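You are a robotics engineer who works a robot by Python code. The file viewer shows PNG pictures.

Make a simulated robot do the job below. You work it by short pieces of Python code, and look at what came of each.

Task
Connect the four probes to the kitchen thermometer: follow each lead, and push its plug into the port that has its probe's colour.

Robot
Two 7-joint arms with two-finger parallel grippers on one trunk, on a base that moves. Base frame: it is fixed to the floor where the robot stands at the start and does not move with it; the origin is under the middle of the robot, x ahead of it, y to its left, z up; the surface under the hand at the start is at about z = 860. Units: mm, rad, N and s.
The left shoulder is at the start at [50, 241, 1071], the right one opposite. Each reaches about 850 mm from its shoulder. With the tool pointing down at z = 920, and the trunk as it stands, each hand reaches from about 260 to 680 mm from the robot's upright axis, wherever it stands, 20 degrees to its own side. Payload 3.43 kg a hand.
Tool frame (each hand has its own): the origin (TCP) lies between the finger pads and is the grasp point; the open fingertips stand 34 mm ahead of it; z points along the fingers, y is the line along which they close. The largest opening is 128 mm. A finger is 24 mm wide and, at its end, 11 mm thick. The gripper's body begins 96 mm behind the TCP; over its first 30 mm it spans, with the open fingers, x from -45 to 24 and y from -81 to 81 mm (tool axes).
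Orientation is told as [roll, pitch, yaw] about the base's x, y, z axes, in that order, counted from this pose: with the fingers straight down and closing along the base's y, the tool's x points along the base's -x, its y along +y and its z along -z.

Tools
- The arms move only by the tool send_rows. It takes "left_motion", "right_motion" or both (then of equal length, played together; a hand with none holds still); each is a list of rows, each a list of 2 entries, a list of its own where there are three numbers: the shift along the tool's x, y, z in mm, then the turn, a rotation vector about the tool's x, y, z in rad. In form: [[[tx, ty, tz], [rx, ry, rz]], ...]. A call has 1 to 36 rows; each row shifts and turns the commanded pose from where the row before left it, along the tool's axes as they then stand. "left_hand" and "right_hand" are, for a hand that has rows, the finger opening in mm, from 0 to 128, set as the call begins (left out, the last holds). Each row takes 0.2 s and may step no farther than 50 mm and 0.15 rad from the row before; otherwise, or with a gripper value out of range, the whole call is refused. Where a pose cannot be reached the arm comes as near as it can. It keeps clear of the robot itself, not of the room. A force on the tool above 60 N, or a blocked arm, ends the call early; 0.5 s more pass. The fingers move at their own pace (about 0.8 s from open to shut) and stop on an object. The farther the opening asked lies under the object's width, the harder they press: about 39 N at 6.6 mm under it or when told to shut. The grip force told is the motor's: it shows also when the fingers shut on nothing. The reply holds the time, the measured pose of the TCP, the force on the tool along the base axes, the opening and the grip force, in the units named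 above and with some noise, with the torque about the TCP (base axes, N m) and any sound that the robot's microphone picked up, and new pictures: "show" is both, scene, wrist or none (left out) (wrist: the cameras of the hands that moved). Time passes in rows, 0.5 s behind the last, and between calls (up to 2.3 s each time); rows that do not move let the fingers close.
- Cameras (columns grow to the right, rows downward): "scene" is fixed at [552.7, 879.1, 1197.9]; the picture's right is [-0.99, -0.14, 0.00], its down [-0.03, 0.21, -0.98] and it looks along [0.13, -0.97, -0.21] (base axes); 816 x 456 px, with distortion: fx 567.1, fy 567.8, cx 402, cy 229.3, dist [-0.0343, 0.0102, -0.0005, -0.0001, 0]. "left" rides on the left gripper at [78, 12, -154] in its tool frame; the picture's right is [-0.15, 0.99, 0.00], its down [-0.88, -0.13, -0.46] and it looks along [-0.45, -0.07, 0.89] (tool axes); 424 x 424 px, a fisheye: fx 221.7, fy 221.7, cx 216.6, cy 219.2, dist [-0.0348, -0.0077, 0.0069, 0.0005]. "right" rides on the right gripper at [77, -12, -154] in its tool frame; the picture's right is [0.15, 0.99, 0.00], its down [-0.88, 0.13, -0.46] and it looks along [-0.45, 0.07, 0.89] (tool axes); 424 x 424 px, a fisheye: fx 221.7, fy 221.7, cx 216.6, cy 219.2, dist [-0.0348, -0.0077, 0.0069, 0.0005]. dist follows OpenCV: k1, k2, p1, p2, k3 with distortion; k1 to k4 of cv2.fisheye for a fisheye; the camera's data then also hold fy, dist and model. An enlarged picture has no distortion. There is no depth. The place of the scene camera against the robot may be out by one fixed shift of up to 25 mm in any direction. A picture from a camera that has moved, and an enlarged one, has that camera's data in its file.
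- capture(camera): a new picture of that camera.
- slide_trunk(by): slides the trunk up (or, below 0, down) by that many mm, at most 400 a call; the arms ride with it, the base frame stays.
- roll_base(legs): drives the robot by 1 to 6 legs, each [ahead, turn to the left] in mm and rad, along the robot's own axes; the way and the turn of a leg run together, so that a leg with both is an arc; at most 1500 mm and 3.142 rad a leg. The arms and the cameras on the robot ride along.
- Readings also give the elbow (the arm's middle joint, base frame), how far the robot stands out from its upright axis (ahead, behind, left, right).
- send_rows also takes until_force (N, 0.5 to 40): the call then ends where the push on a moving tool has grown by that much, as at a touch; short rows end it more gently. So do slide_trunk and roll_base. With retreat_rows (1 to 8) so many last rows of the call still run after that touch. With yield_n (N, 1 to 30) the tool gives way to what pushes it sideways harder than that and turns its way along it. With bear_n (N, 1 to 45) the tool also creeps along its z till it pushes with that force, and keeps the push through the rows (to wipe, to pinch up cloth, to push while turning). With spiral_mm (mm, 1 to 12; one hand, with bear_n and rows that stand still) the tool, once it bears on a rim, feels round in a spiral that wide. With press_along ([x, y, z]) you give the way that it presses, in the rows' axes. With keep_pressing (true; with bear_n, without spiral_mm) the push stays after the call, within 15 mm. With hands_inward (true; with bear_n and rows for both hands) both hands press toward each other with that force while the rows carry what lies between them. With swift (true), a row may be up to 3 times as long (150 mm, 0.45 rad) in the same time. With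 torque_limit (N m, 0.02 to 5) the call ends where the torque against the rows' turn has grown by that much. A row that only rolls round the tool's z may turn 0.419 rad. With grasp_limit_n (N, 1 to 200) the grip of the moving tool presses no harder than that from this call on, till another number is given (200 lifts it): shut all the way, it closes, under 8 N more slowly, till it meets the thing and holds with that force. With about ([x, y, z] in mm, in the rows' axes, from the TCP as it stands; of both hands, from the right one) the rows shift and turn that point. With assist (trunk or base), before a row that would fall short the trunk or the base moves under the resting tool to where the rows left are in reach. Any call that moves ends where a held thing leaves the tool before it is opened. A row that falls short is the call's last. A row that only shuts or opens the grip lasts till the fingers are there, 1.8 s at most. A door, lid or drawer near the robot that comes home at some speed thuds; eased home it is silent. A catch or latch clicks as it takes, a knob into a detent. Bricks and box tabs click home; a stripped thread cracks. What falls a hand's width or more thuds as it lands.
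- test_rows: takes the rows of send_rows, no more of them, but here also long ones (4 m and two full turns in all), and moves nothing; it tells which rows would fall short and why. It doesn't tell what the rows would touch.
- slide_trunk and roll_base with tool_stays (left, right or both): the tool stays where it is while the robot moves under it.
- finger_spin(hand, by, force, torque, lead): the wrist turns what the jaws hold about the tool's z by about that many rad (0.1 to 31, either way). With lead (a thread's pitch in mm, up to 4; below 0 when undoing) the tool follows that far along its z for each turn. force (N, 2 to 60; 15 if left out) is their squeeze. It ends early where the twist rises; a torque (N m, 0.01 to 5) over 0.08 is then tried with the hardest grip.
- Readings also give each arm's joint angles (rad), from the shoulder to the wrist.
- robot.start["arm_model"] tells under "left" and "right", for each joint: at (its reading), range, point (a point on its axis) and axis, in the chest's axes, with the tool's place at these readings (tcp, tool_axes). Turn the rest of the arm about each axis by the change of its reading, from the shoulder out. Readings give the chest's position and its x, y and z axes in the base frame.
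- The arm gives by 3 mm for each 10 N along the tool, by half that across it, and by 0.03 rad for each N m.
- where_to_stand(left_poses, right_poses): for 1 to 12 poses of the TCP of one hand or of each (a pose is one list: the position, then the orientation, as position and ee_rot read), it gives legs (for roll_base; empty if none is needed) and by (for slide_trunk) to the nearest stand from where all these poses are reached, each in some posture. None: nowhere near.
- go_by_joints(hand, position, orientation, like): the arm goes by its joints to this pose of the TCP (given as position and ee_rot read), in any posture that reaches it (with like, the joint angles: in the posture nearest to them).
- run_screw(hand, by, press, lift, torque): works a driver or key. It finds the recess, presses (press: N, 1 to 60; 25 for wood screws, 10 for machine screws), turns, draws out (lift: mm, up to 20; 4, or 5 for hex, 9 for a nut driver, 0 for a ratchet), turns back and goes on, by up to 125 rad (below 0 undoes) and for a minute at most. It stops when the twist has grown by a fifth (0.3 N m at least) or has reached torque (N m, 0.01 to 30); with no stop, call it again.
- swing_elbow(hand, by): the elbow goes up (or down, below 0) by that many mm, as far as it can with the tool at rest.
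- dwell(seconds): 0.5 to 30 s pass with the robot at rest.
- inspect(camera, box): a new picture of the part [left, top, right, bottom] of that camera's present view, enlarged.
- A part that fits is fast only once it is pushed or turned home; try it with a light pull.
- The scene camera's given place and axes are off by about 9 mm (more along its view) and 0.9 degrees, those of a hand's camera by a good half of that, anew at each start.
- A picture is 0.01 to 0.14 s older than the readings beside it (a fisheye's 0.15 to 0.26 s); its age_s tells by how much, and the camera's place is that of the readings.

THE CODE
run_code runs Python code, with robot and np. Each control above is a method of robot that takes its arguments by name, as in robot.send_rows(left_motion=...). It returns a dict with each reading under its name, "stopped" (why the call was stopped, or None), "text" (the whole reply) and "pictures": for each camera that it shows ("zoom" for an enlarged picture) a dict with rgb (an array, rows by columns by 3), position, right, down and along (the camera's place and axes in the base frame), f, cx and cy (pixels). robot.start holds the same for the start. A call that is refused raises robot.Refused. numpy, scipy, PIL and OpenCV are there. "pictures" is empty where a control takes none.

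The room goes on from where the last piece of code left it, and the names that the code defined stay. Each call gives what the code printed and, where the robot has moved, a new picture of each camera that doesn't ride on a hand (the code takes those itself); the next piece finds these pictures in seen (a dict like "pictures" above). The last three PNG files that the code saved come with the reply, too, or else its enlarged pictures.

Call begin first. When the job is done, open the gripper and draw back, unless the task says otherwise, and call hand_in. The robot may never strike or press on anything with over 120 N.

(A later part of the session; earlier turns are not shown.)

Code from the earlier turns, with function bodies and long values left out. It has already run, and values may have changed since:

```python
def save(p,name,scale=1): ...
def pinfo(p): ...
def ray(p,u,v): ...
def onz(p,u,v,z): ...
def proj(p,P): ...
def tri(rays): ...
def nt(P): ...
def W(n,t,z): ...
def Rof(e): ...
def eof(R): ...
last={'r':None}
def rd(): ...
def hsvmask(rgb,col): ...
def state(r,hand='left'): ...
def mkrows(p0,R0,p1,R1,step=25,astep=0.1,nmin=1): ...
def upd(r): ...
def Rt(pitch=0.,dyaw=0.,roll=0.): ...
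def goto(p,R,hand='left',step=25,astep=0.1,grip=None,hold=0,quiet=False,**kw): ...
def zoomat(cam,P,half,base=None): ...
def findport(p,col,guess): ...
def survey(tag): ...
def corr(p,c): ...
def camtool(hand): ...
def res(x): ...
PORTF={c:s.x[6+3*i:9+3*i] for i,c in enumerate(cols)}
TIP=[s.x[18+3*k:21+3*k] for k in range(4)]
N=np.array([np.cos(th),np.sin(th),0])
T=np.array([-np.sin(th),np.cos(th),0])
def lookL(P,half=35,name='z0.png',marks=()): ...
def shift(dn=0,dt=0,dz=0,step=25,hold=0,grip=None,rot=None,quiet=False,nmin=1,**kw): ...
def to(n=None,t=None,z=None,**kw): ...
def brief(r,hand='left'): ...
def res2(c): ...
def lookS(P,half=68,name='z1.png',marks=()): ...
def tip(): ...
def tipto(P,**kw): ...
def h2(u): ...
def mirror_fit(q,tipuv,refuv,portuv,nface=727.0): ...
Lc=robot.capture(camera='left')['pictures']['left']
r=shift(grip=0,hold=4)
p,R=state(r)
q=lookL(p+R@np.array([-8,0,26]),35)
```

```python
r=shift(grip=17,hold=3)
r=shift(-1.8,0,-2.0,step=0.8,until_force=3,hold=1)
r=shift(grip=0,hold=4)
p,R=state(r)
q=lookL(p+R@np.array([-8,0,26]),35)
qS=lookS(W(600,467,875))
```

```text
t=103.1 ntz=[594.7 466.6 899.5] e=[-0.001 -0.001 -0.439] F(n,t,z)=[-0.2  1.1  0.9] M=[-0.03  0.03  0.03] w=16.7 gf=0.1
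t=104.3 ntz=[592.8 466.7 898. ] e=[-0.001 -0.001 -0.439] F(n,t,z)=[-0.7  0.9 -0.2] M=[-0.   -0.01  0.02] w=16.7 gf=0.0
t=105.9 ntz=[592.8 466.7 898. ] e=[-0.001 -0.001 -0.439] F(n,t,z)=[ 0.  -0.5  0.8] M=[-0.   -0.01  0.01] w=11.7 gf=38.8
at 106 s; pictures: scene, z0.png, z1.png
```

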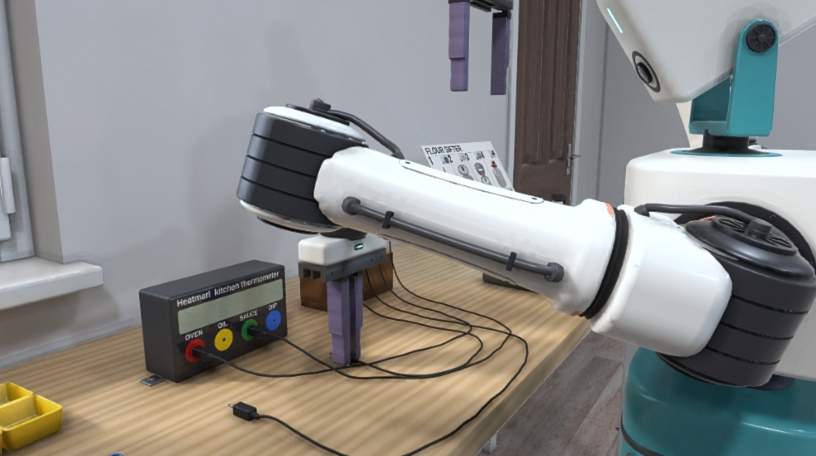

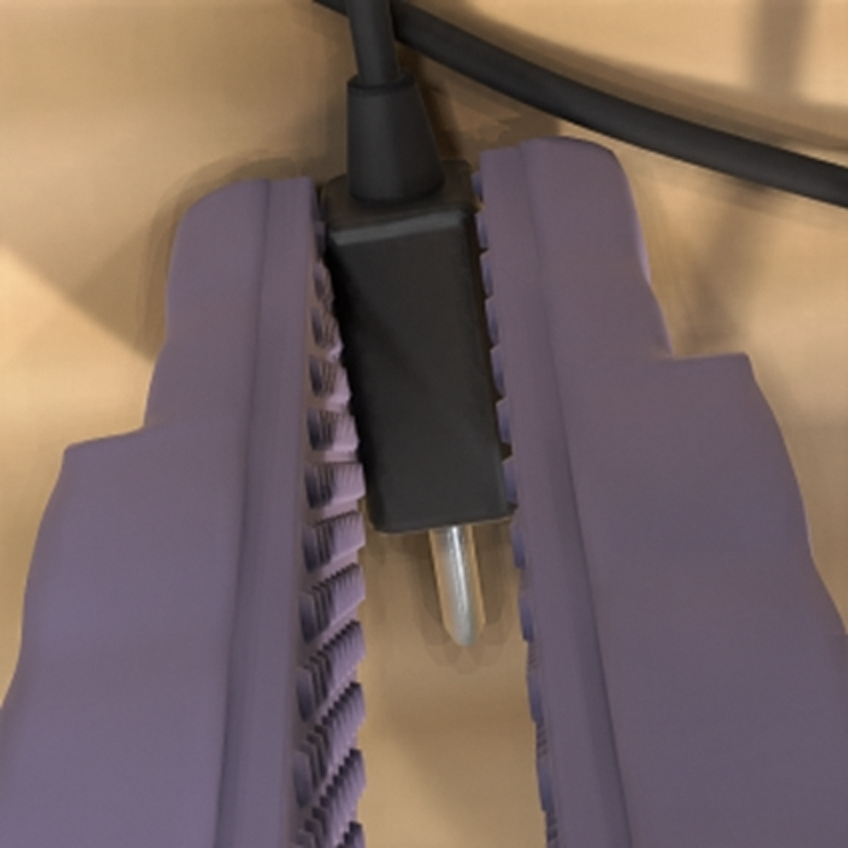

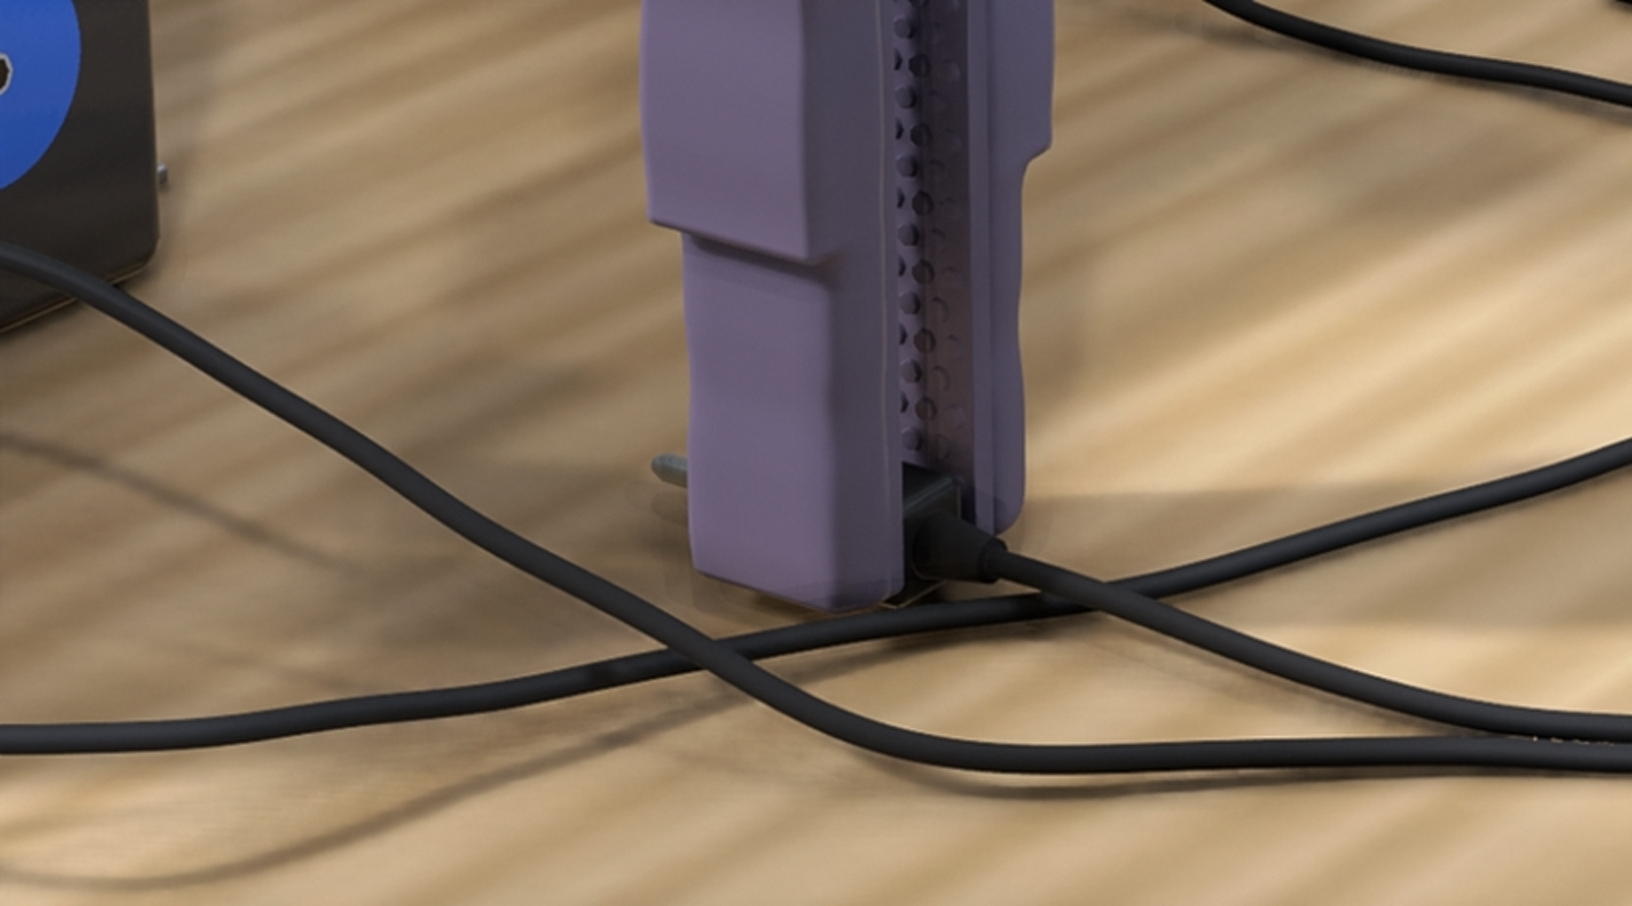

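```python
p,R=state(last['r'])
P=onz(q,h2(467),h2(646),868); tipT=R.T@(P-p); print(nt(P),tipT)
r=shift(dz=48,step=8)
r=to(625,563.5,None,step=12)
r=tipto(PORTF['yellow']-N*25+np.array([0,0,6]),step=10)
r=tipto(PORTF['yellow']-N*13,step=5,hold=1)
r=tipto(PORTF['yellow']-N*6.5+T*0.6,step=3,hold=4)
r=upd(robot.dwell(seconds=0.6)); brief(r)
print(nt(tip()))
Lc=robot.capture(camera='left')['pictures']['left']; save(Lc,'l.png',2)
qL=lookL(PORTF['yellow']-N*4,20)
```

```text
[623.486 467.986 868.   ] [-30.638   1.188  30.029]
t=107.5 ntz=[592.1 467.5 944.9] e=[-0.001 -0.001 -0.439] F(n,t,z)=[ 0.3  1.  -0.1] M=[ 0.05  0.02 -0.01] w=11.7 gf=38.9
t=109.7 ntz=[624.3 563.8 946.8] e=[-0.003 -0.001 -0.439] F(n,t,z)=[-0.7 -0.1 -0.1] M=[-0.03 -0.01 -0.03] w=11.7 gf=39.1
t=111.0 ntz=[671.8 561.8 930. ] e=[-0.002 -0.001 -0.442] F(n,t,z)=[ 0.6  0.3 -0.8] M=[ 0.02  0.01 -0.02] w=11.7 gf=39.6
t=111.9 ntz=[684.3 563.7 926.1] e=[-0.002  0.    -0.44 ] F(n,t,z)=[-0.4  0.4 -0.2] M=[-0.03  0.01  0.03] w=11.7 gf=39.2
t=113.4 ntz=[690.4 562.9 925.7] e=[-0.002 -0.002 -0.44 ] F(n,t,z)=[-0.3  0.1  0.2] M=[-0.02  0.04  0.02] w=11.7 gf=38.7
t=114.0 ntz=[690.5 563.  925.7] e=[-0.002 -0.002 -0.44 ] F(n,t,z)=[ 0.5  0.5 -0.6] M=[-0.02  0.04  0.  ] w=11.7 gf=38.9
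[721.154 564.213 895.73 ]
at 114 s; pictures: scene, l.png, z0.png
```

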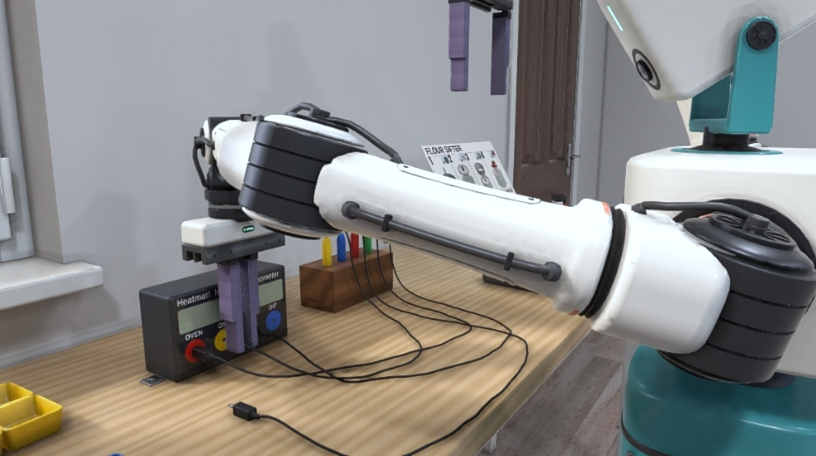

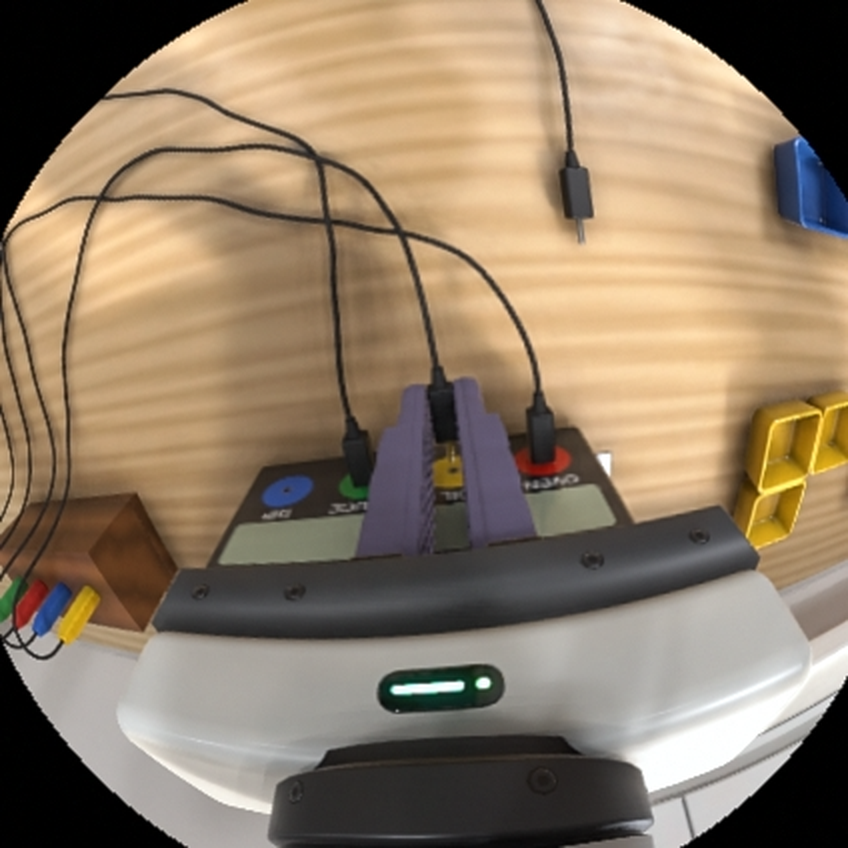

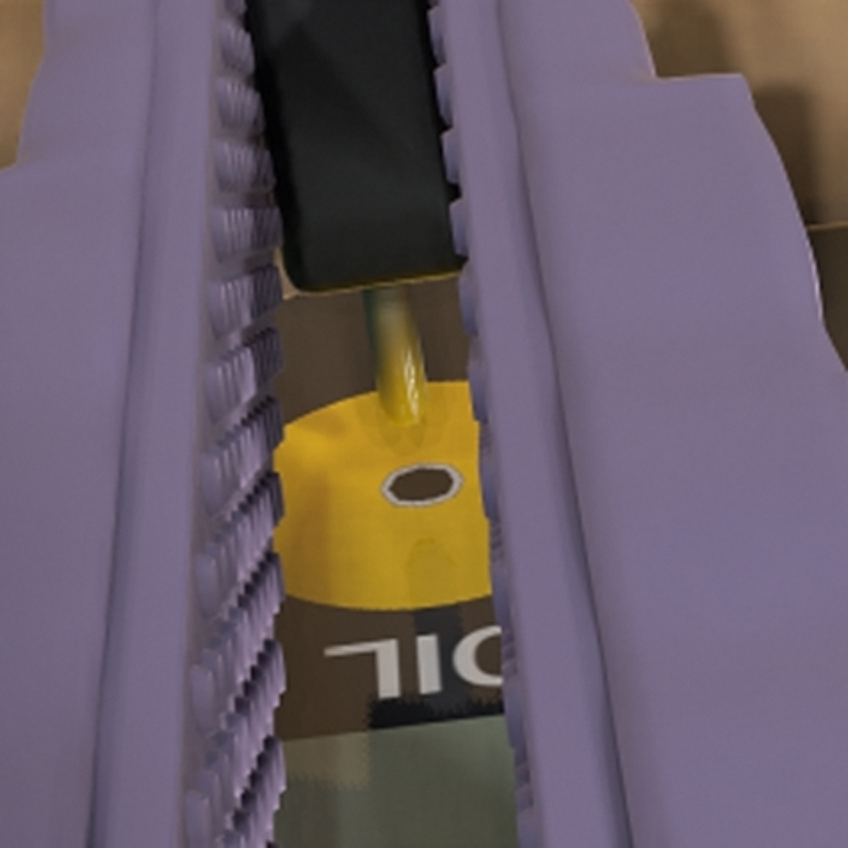

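```python
d,e=mirror_fit(qL,(407,428),(427,538),(422,485)); print(d,e)
r=shift(d[0]-2.2,d[1],d[2],step=1.5,hold=4)
qL=lookL(PORTF['yellow']-N*4,20,name='z1.png')
r=shift(8,0,0,step=0.8,until_force=6)
qL=lookL(PORTF['yellow']-N*8,20)
```

```text
[4.58  0.336 0.277] [0.11722819021843636, 0.11722819021850384]
t=115.3 ntz=[693.3 563.7 927.2] e=[-0.002 -0.002 -0.44 ] F(n,t,z)=[-0.2  0.4  0.3] M=[-0.04 -0.01  0.  ] w=11.7 gf=39.1
t=117.7 ntz=[700.  563.3 926.5] e=[-0.002  0.    -0.44 ] F(n,t,z)=[-2.1  0.3  0.3] M=[0.01 0.05 0.  ] w=11.7 gf=38.4
at 118 s; pictures: scene, z1.png, z0.png
```

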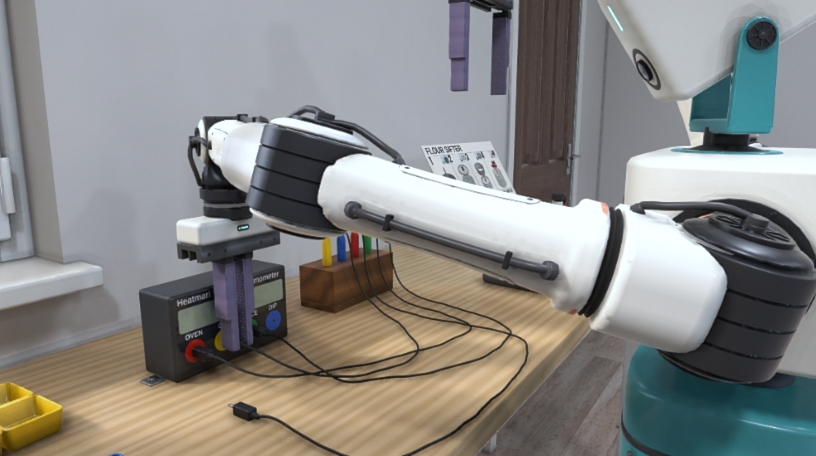

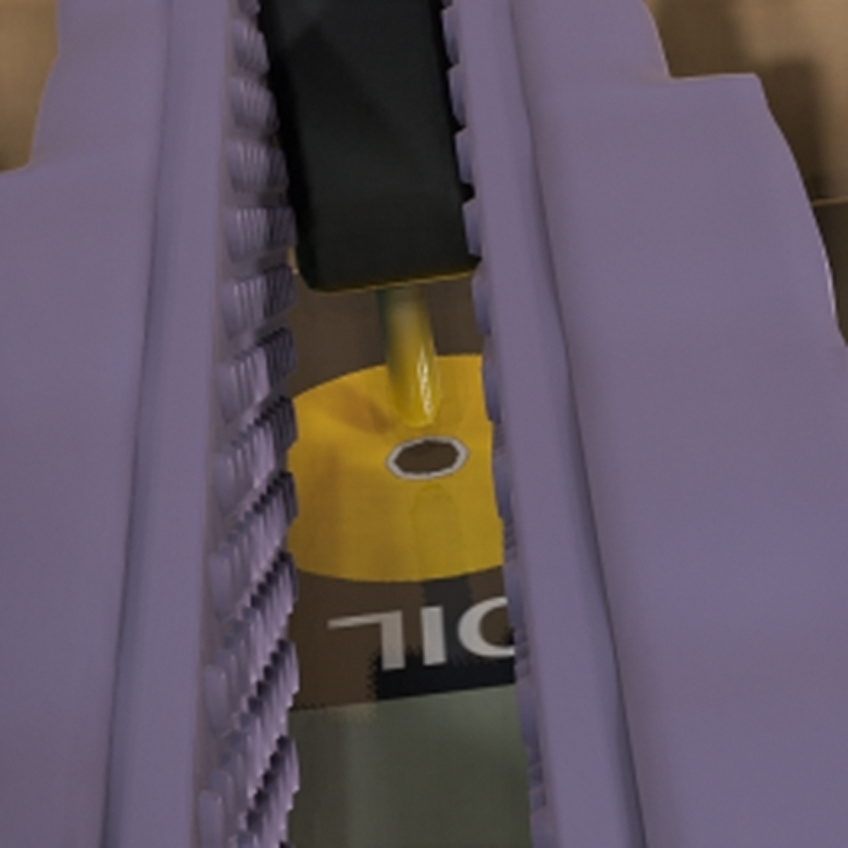

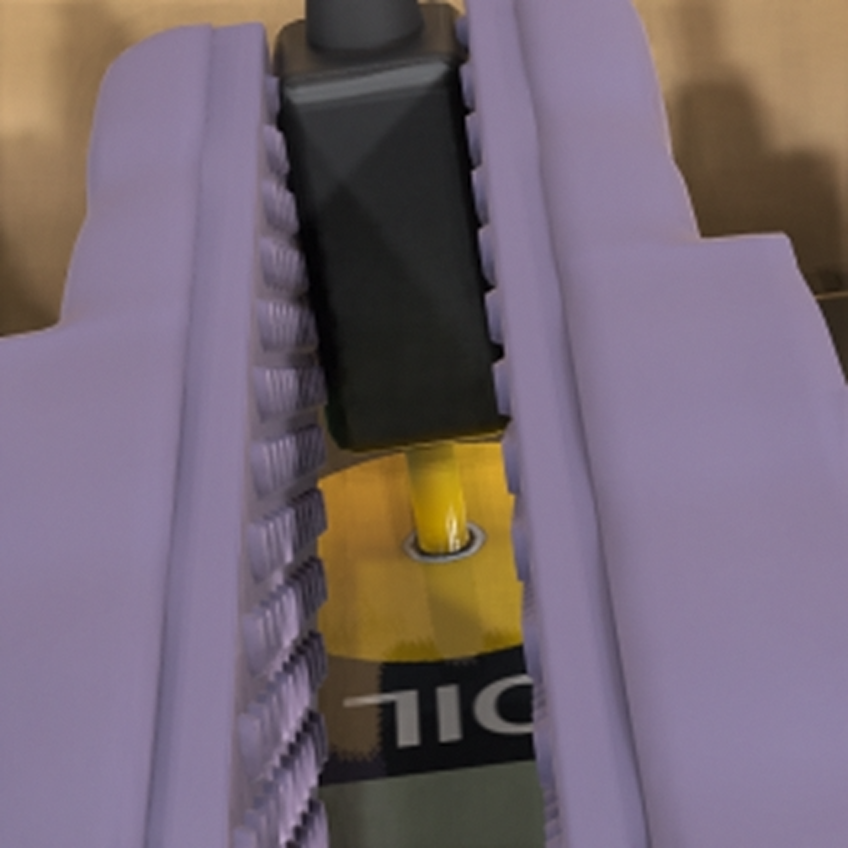

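```python
r=shift(20,0,0,step=0.6,until_force=17)
qL=lookL(PORTF['yellow']-N*8,20)
```

```text
t=124.3 ntz=[711.2 564.  927.4] e=[ 0.002  0.007 -0.442] F(n,t,z)=[-4.3  0.2  1.9] M=[ 0.01  0.04 -0.01] w=11.7 gf=39.3
    ['heard: snap', "stopped in row 30 (left hand): the force on the tool changed by as much as was asked; the commanded pose now lies on the row's line, as far along as the tool got"]
at 124 s; pictures: scene, z0.png
```

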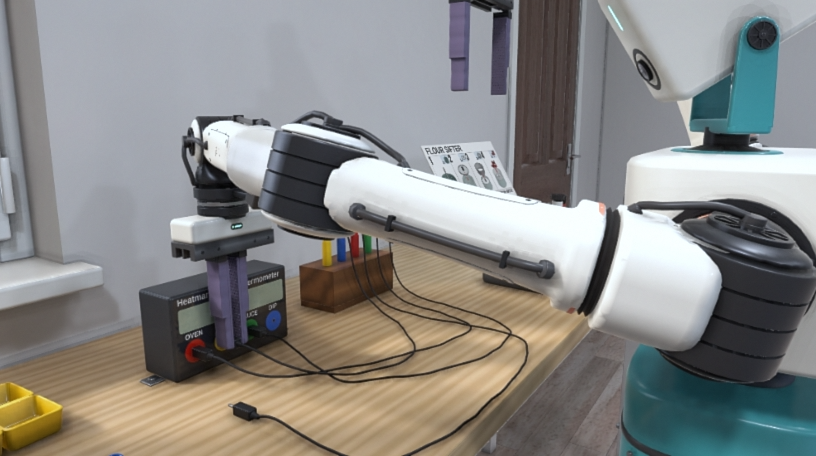

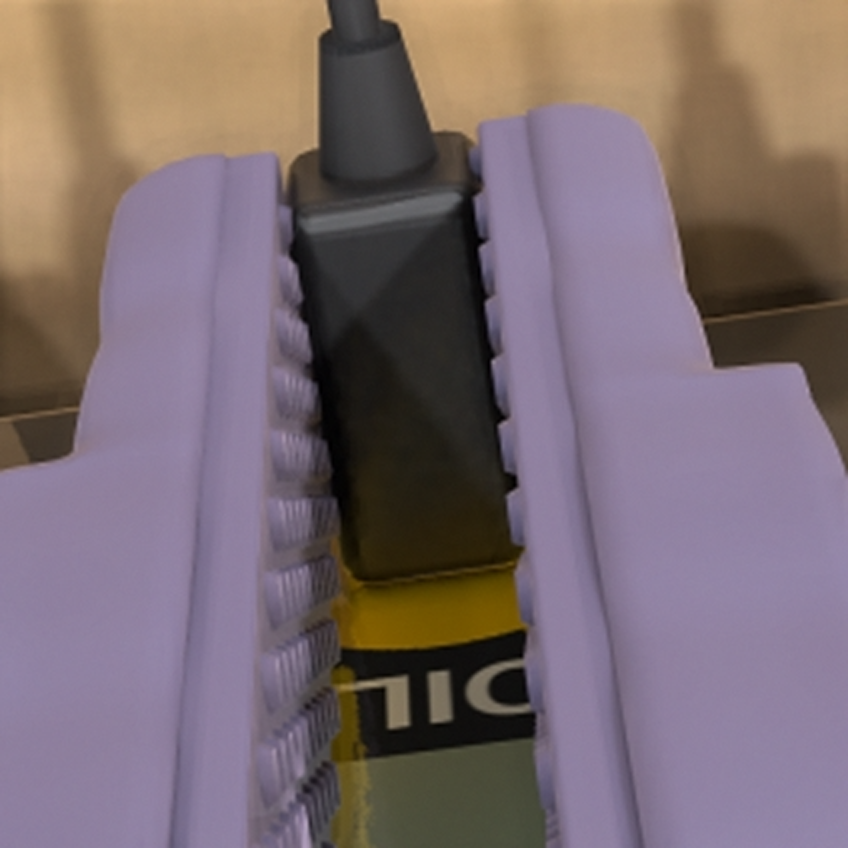

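```python
r=shift(-2.0,0,0,step=0.5,until_force=8,hold=2)
r=shift(grip=24,hold=4)
r=shift(-4,0,0,step=2.5)
r=shift(-3,0,50,step=12,hold=1)
qS=lookS(PORTF['yellow']-N*20)
r=shift(-15,0,10,step=10)
r=to(593,645.5,965,step=25,grip=36)
r=to(593,645.5,930,step=15,hold=4)
Lc=robot.capture(camera='left')['pictures']['left']; save(Lc,'l.png',2)
q=lookL(W(600,645,875),45,marks=[TIP[3]])
```

```text
t=125.7 ntz=[710.8 564.1 927.1] e=[-0.001 -0.003 -0.444] F(n,t,z)=[-0.4  0.6  0.1] M=[ 0.   -0.03  0.  ] w=11.7 gf=38.9
t=127.3 ntz=[710.8 564.1 927.1] e=[-0.001 -0.003 -0.444] F(n,t,z)=[ 0.  -0.1  0.9] M=[-0.01  0.    0.01] w=23.7 gf=0.0
t=128.0 ntz=[707.2 564.6 926.2] e=[-0.001 -0.003 -0.443] F(n,t,z)=[ 0.5  0.1 -0.3] M=[-0.02  0.01  0.02] w=23.7 gf=0.1
t=129.5 ntz=[703.6 564.9 977.5] e=[-0.003 -0.003 -0.443] F(n,t,z)=[-0.5  0.4  0.2] M=[-0.01 -0.    0.01] w=23.7 gf=0.0
t=130.3 ntz=[688.6 563.7 985.1] e=[-0.001 -0.005 -0.444] F(n,t,z)=[-0.2 -0.4 -0.2] M=[-0.02 -0.01 -0.02] w=23.7 gf=0.1
t=131.9 ntz=[593.5 645.  967.5] e=[-0.002 -0.004 -0.442] F(n,t,z)=[ 0.3  0.4 -1.4] M=[-0.03 -0.   -0.01] w=35.9 gf=0.0
t=133.3 ntz=[592.7 646.1 930.3] e=[-0.002 -0.001 -0.442] F(n,t,z)=[ 0.2 -0.   0. ] M=[-0.02  0.02  0.  ] w=35.9 gf=0.0
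at 133 s; pictures: scene, z1.png, l.png, z0.png
```

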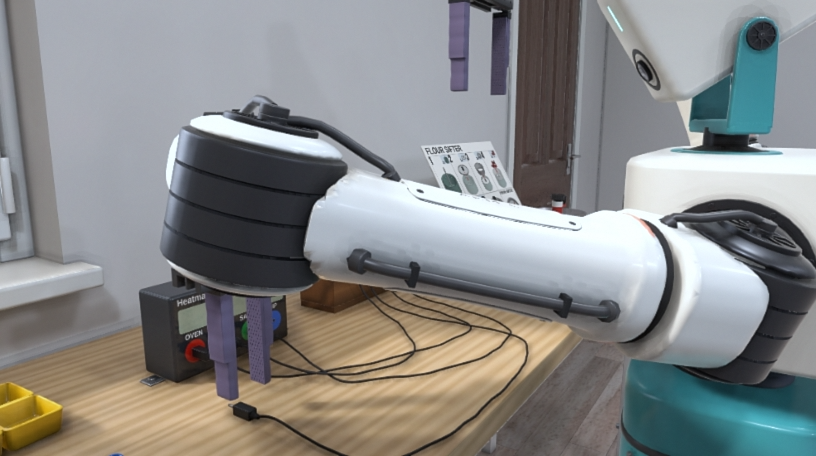

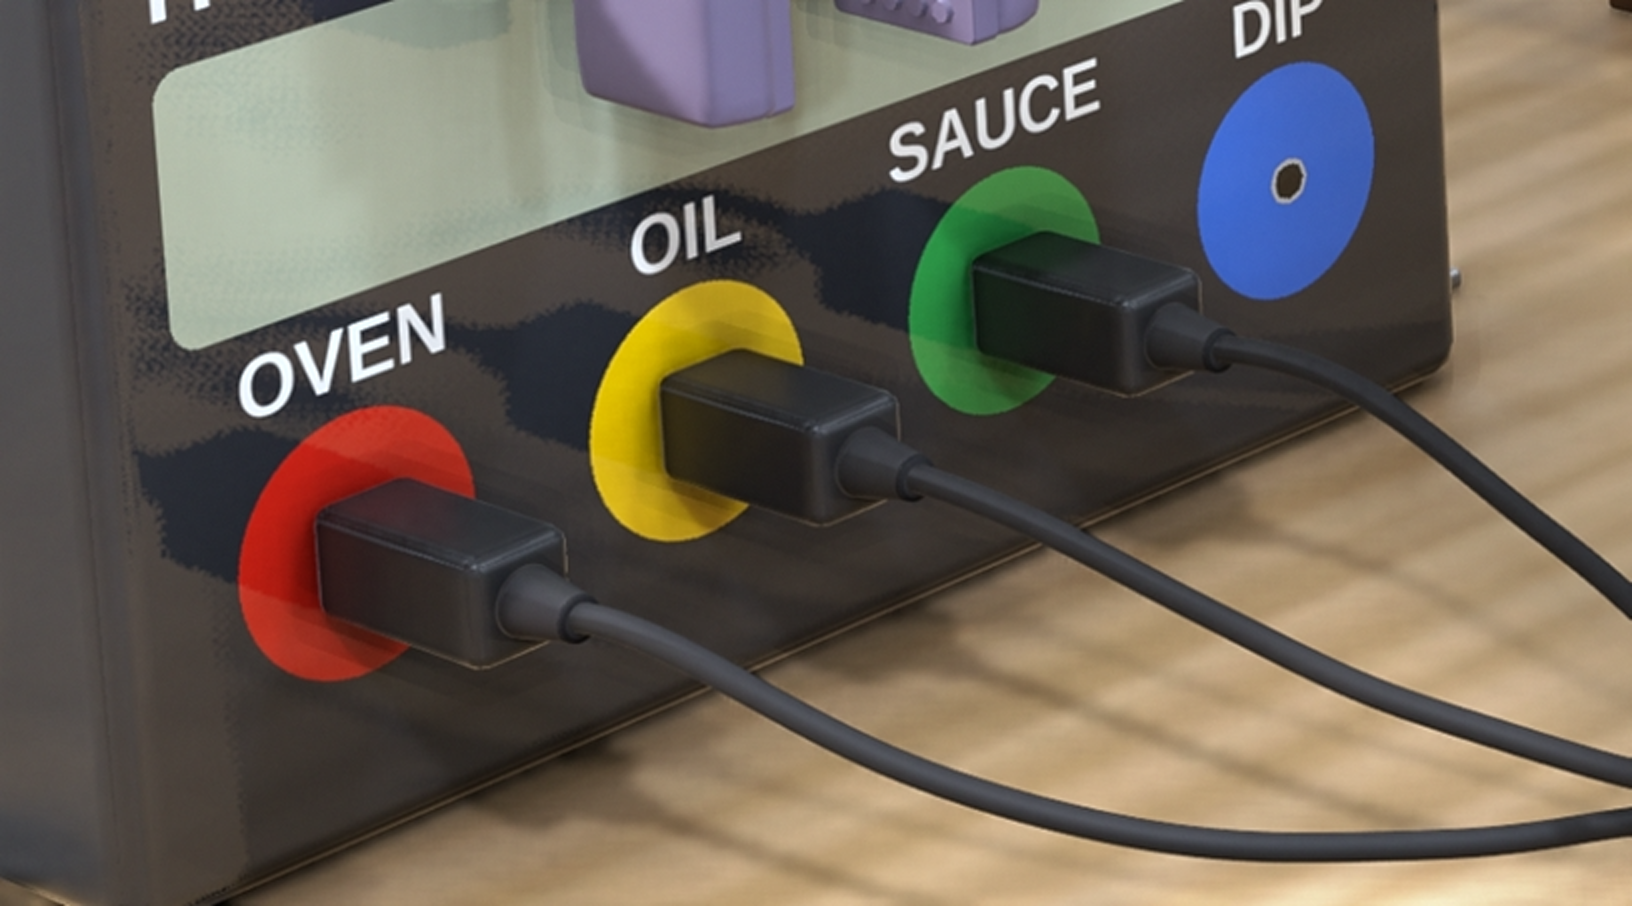

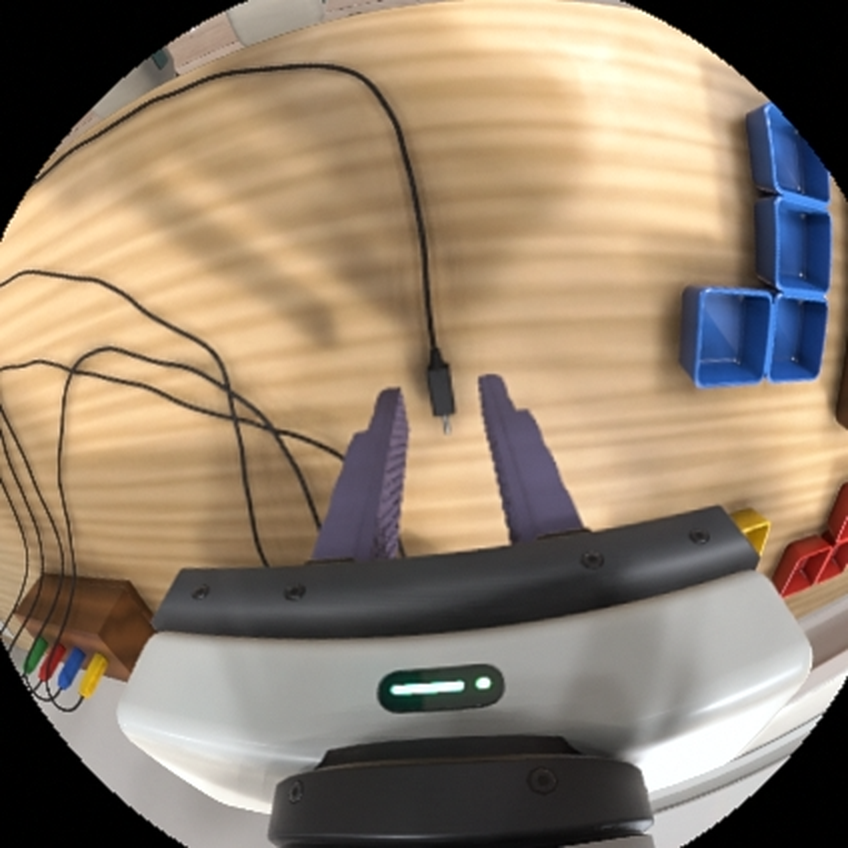

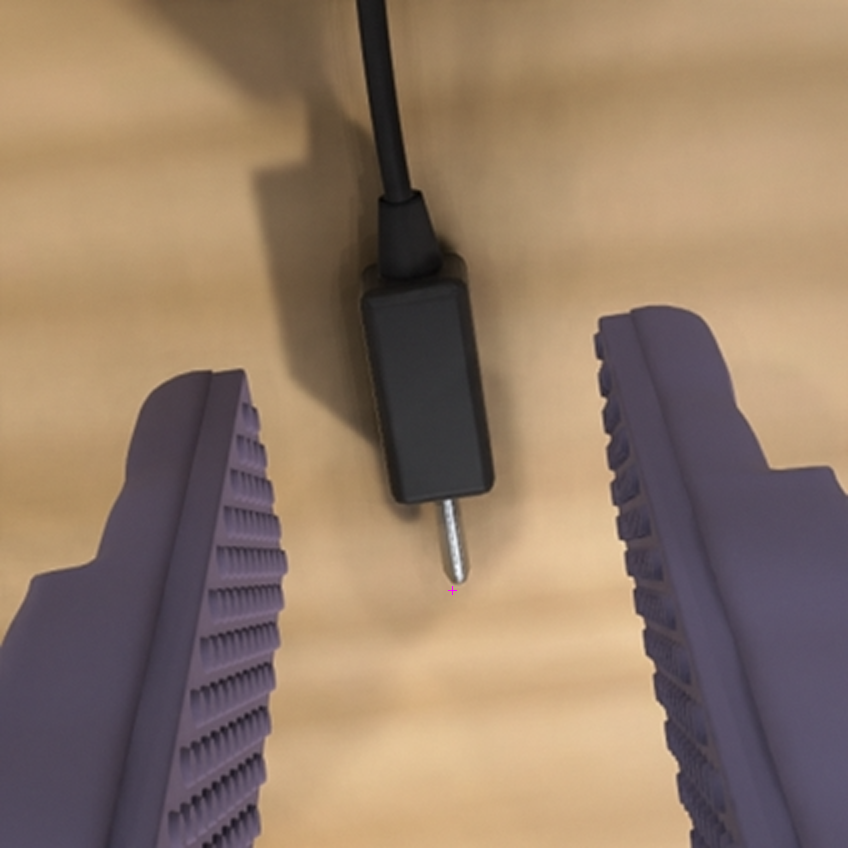

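```python
r=to(592.5,646,903,step=10,hold=2)
r=to(592.3,646,896,step=1.5,until_force=3)
r=shift(grip=20,hold=2)
r=shift(grip=0,hold=4)
p,R=state(r)
q=lookL(p+R@np.array([-8,0,26]),35)
```

```text
t=134.4 ntz=[591.4 646.2 901.3] e=[-0.002 -0.001 -0.442] F(n,t,z)=[0.  0.7 0.3] M=[ 0.01  0.   -0.02] w=35.9 gf=0.0
t=135.5 ntz=[593.7 644.9 895.2] e=[-0.002 -0.001 -0.442] F(n,t,z)=[ 0.8 -0.2  0.4] M=[-0.04 -0.03 -0.02] w=35.9 gf=0.1
t=136.5 ntz=[593.7 644.8 895.2] e=[-0.002 -0.002 -0.442] F(n,t,z)=[ 0.9 -0.2 -0.8] M=[-0.01 -0.03 -0.01] w=19.7 gf=0.1
t=138.1 ntz=[593.7 644.9 895.1] e=[-0.002 -0.001 -0.442] F(n,t,z)=[-0.   0.1  0.4] M=[0.02 0.01 0.03] w=11.5 gf=39.2
at 138 s; pictures: scene, z0.png
```

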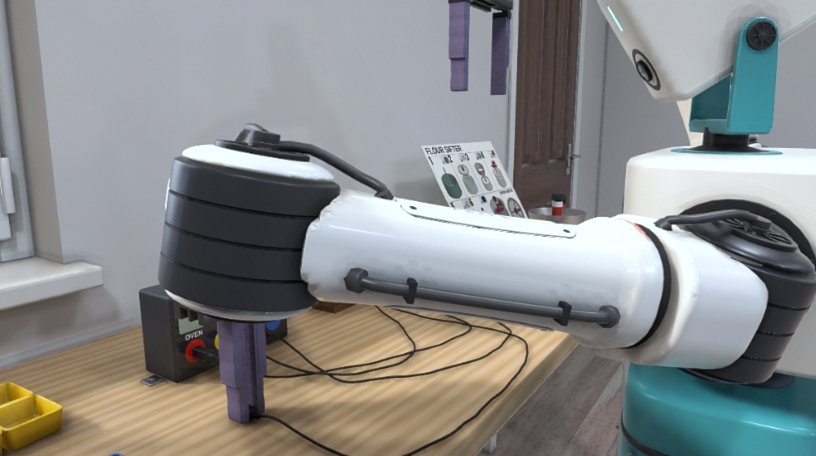

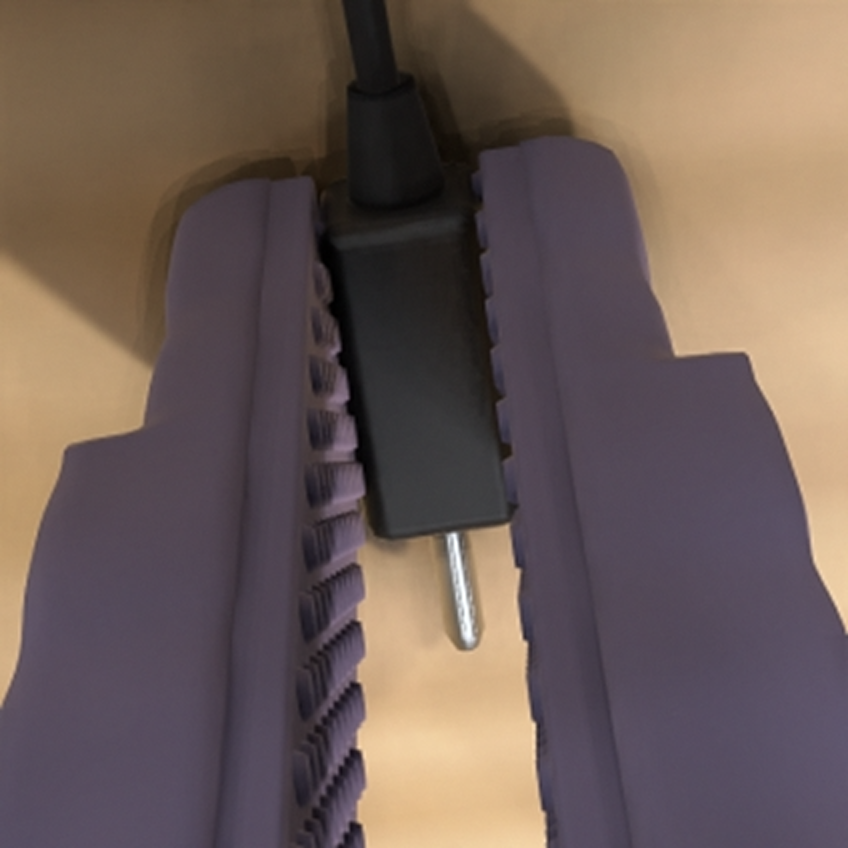

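```python
p,R=state(last['r'])
P=onz(q,h2(468),h2(651),868); tipT=R.T@(P-p); print(nt(P),tipT)
r=shift(10,0,65,step=8)
r=to(645,610,None,step=12)
r=to(650,472.5,None,step=12)
r=tipto(PORTF['blue']-N*25+np.array([0,0,6]),step=8)
r=tipto(PORTF['blue']-N*13,step=5,hold=1)
r=tipto(PORTF['blue']-N*6.5+T*0.6,step=3,hold=4)
r=upd(robot.dwell(seconds=0.6)); brief(r)
print(nt(tip()))
Lc=robot.capture(camera='left')['pictures']['left']; save(Lc,'l.png',2)
qL=lookL(PORTF['blue']-N*4,20)
```

```text
[623.698 645.779 868.   ] [-29.999   0.909  27.128]
t=140.2 ntz=[602.6 646.4 961.6] e=[-0.002 -0.001 -0.444] F(n,t,z)=[ 0.  -0.8 -0.6] M=[ 0.02 -0.    0.04] w=11.5 gf=38.9
t=141.7 ntz=[643.4 609.8 960.6] e=[-0.002 -0.001 -0.442] F(n,t,z)=[-0.7 -0.6 -0.2] M=[ 0.01 -0.   -0.01] w=11.5 gf=38.7
t=144.6 ntz=[651.6 472.5 961.2] e=[-0.002 -0.001 -0.442] F(n,t,z)=[0.2 0.1 0.3] M=[-0.01  0.02 -0.04] w=11.5 gf=38.8
t=146.0 ntz=[673.4 473.4 929.7] e=[-0.002 -0.001 -0.442] F(n,t,z)=[ 0.4 -0.7 -0.6] M=[ 0.01 -0.02  0.01] w=11.5 gf=39.6
t=146.9 ntz=[681.7 472.  922. ] e=[-0.002 -0.001 -0.444] F(n,t,z)=[0.1 0.2 0.2] M=[-0.01  0.06 -0.04] w=11.5 gf=38.8
t=148.6 ntz=[691.8 472.3 923.3] e=[-0.002 -0.002 -0.442] F(n,t,z)=[ 0.6 -0.3  0.4] M=[ 0.   -0.01 -0.02] w=11.5 gf=38.5
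t=149.2 ntz=[691.9 472.3 923.4] e=[-0.002 -0.002 -0.442] F(n,t,z)=[ 0.9 -0.   0.3] M=[ 0.01  0.   -0.01] w=11.5 gf=38.8
[721.934 473.224 896.33 ]
at 149 s; pictures: scene, l.png, z0.png
```

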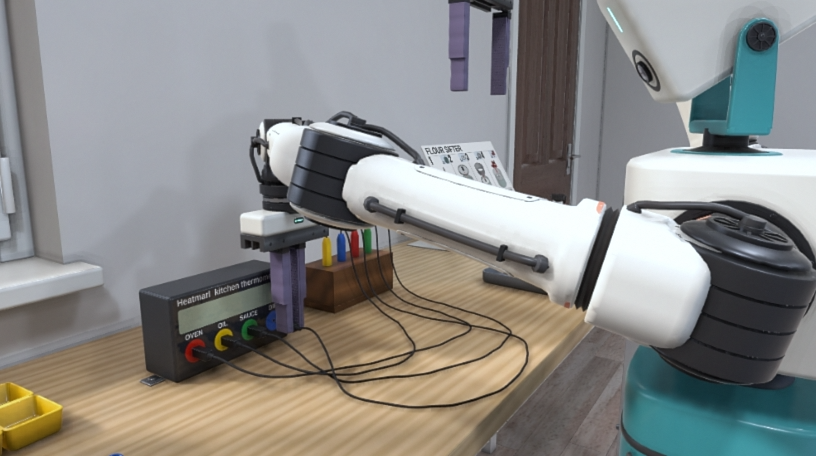

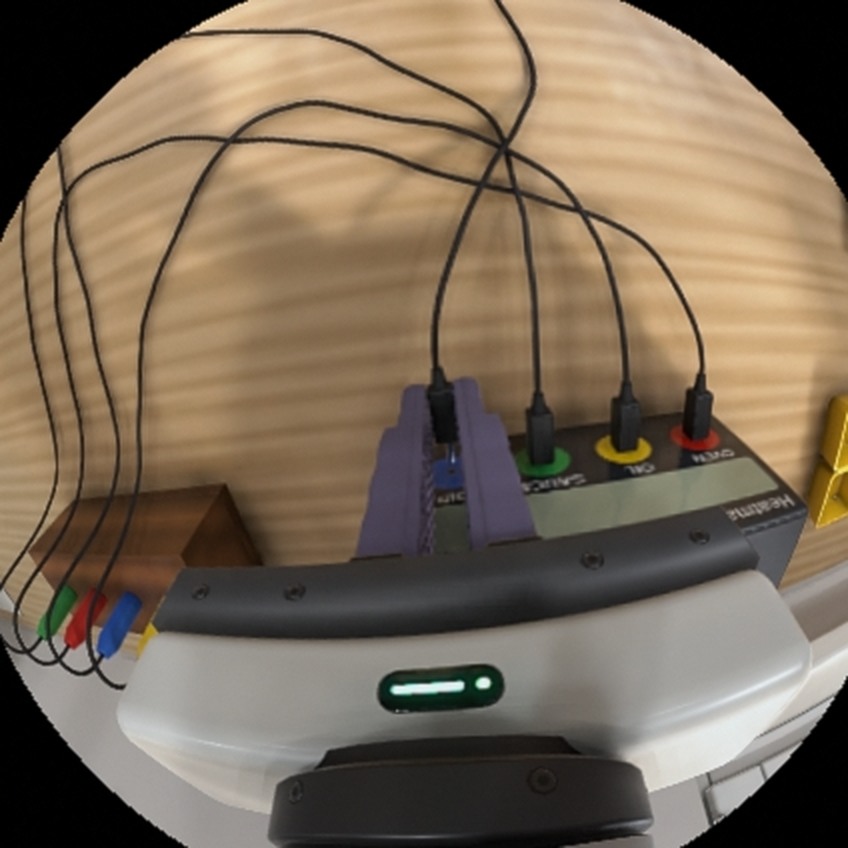

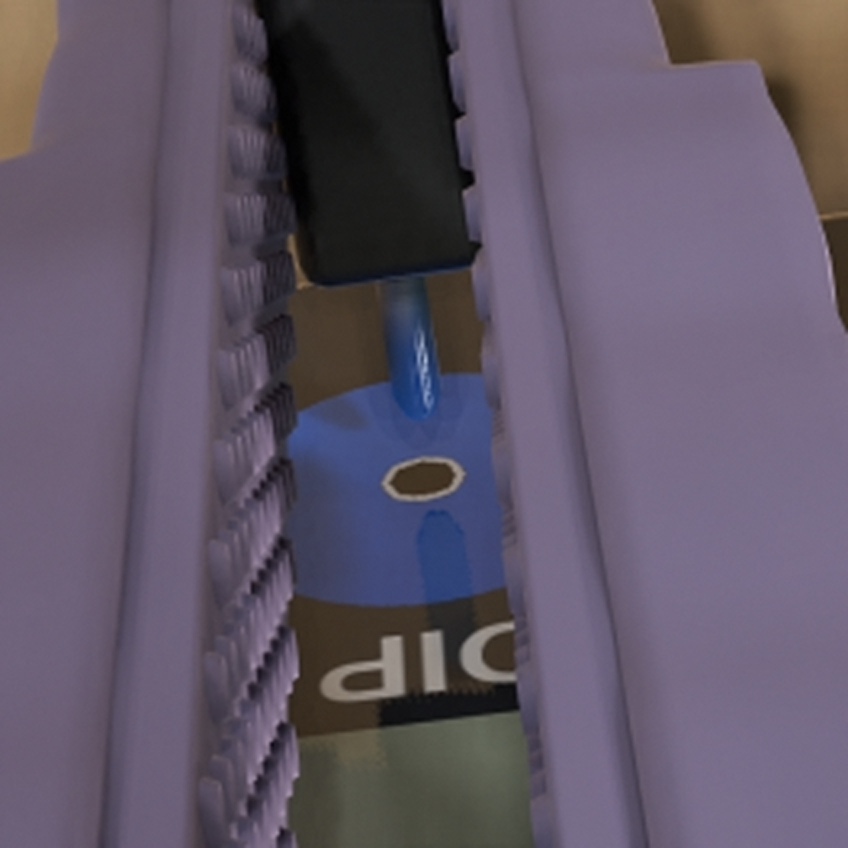

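```python
d,e=mirror_fit(qL,(421,420),(438,510),(424,479)); print(d,e)
r=shift(d[0]-2.8,d[1],d[2],step=1.5,hold=4)
r=upd(robot.dwell(seconds=0.6)); brief(r)
qL=lookL(PORTF['blue']-N*4,20)
```

```text
[ 3.728 -0.447  1.697] [0.11663098740541546, 0.11663098740542859]
t=150.5 ntz=[693.5 472.3 923.7] e=[-0.002 -0.002 -0.442] F(n,t,z)=[0.  0.  0.3] M=[-0.02  0.01 -0.03] w=11.5 gf=39.2
t=151.1 ntz=[693.6 472.5 923.6] e=[-0.002 -0.001 -0.442] F(n,t,z)=[-0.7  0.2  0.5] M=[ 0.03 -0.01  0.01] w=11.5 gf=39.7
at 151 s; pictures: scene, z0.png
```

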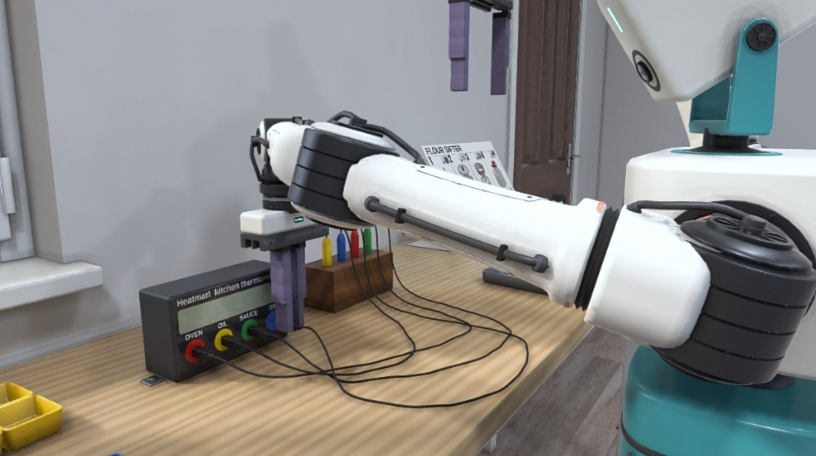

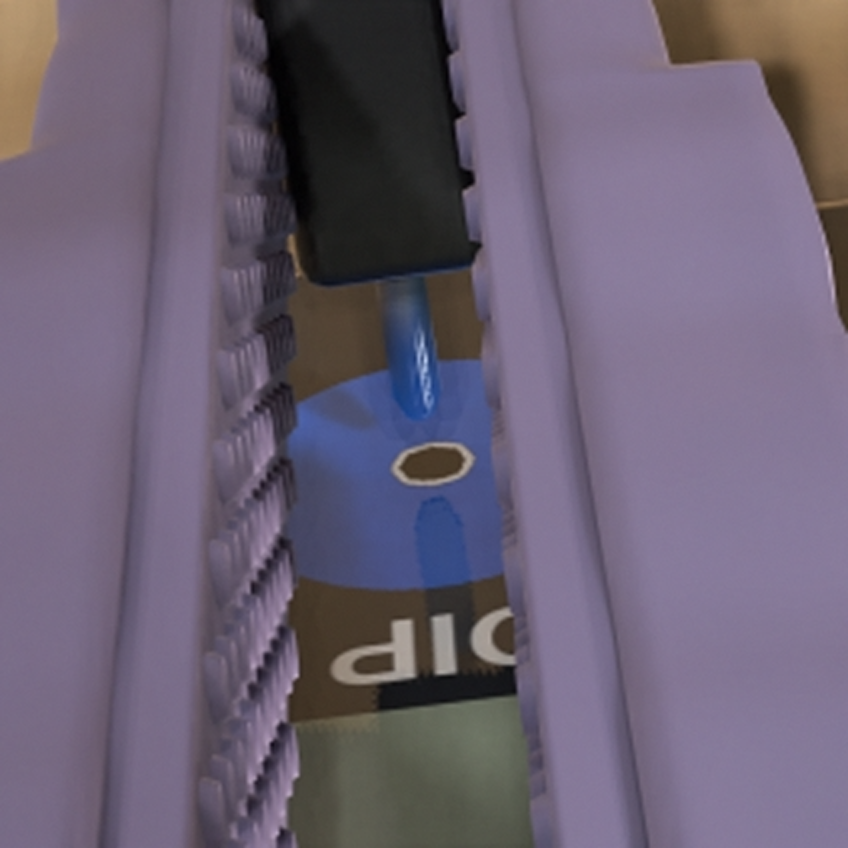

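```python
d,e=mirror_fit(qL,(421,420),(437,496),(433,464)); print(d,e)
r=shift(1.0,d[1],d[2],step=1.5,hold=3)
qL=lookL(PORTF['blue']-N*4,20,name='z1.png')
r=shift(8,0,0,step=0.8,until_force=6)
qL=lookL(PORTF['blue']-N*8,20)
```

```text
[3.193 0.251 0.838] [0.15441823938203236, 0.15441823938199667]
t=152.0 ntz=[692.9 471.7 925.1] e=[-0.002 -0.002 -0.442] F(n,t,z)=[ 0.2 -0.2 -0.3] M=[ 0.05 -0.01  0.  ] w=11.5 gf=39.1
t=154.4 ntz=[701.7 471.5 925.7] e=[-0.002  0.003 -0.444] F(n,t,z)=[-2.6  1.3  0.4] M=[0.02 0.11 0.  ] w=11.5 gf=38.8
at 154 s; pictures: scene, z1.png, z0.png
```

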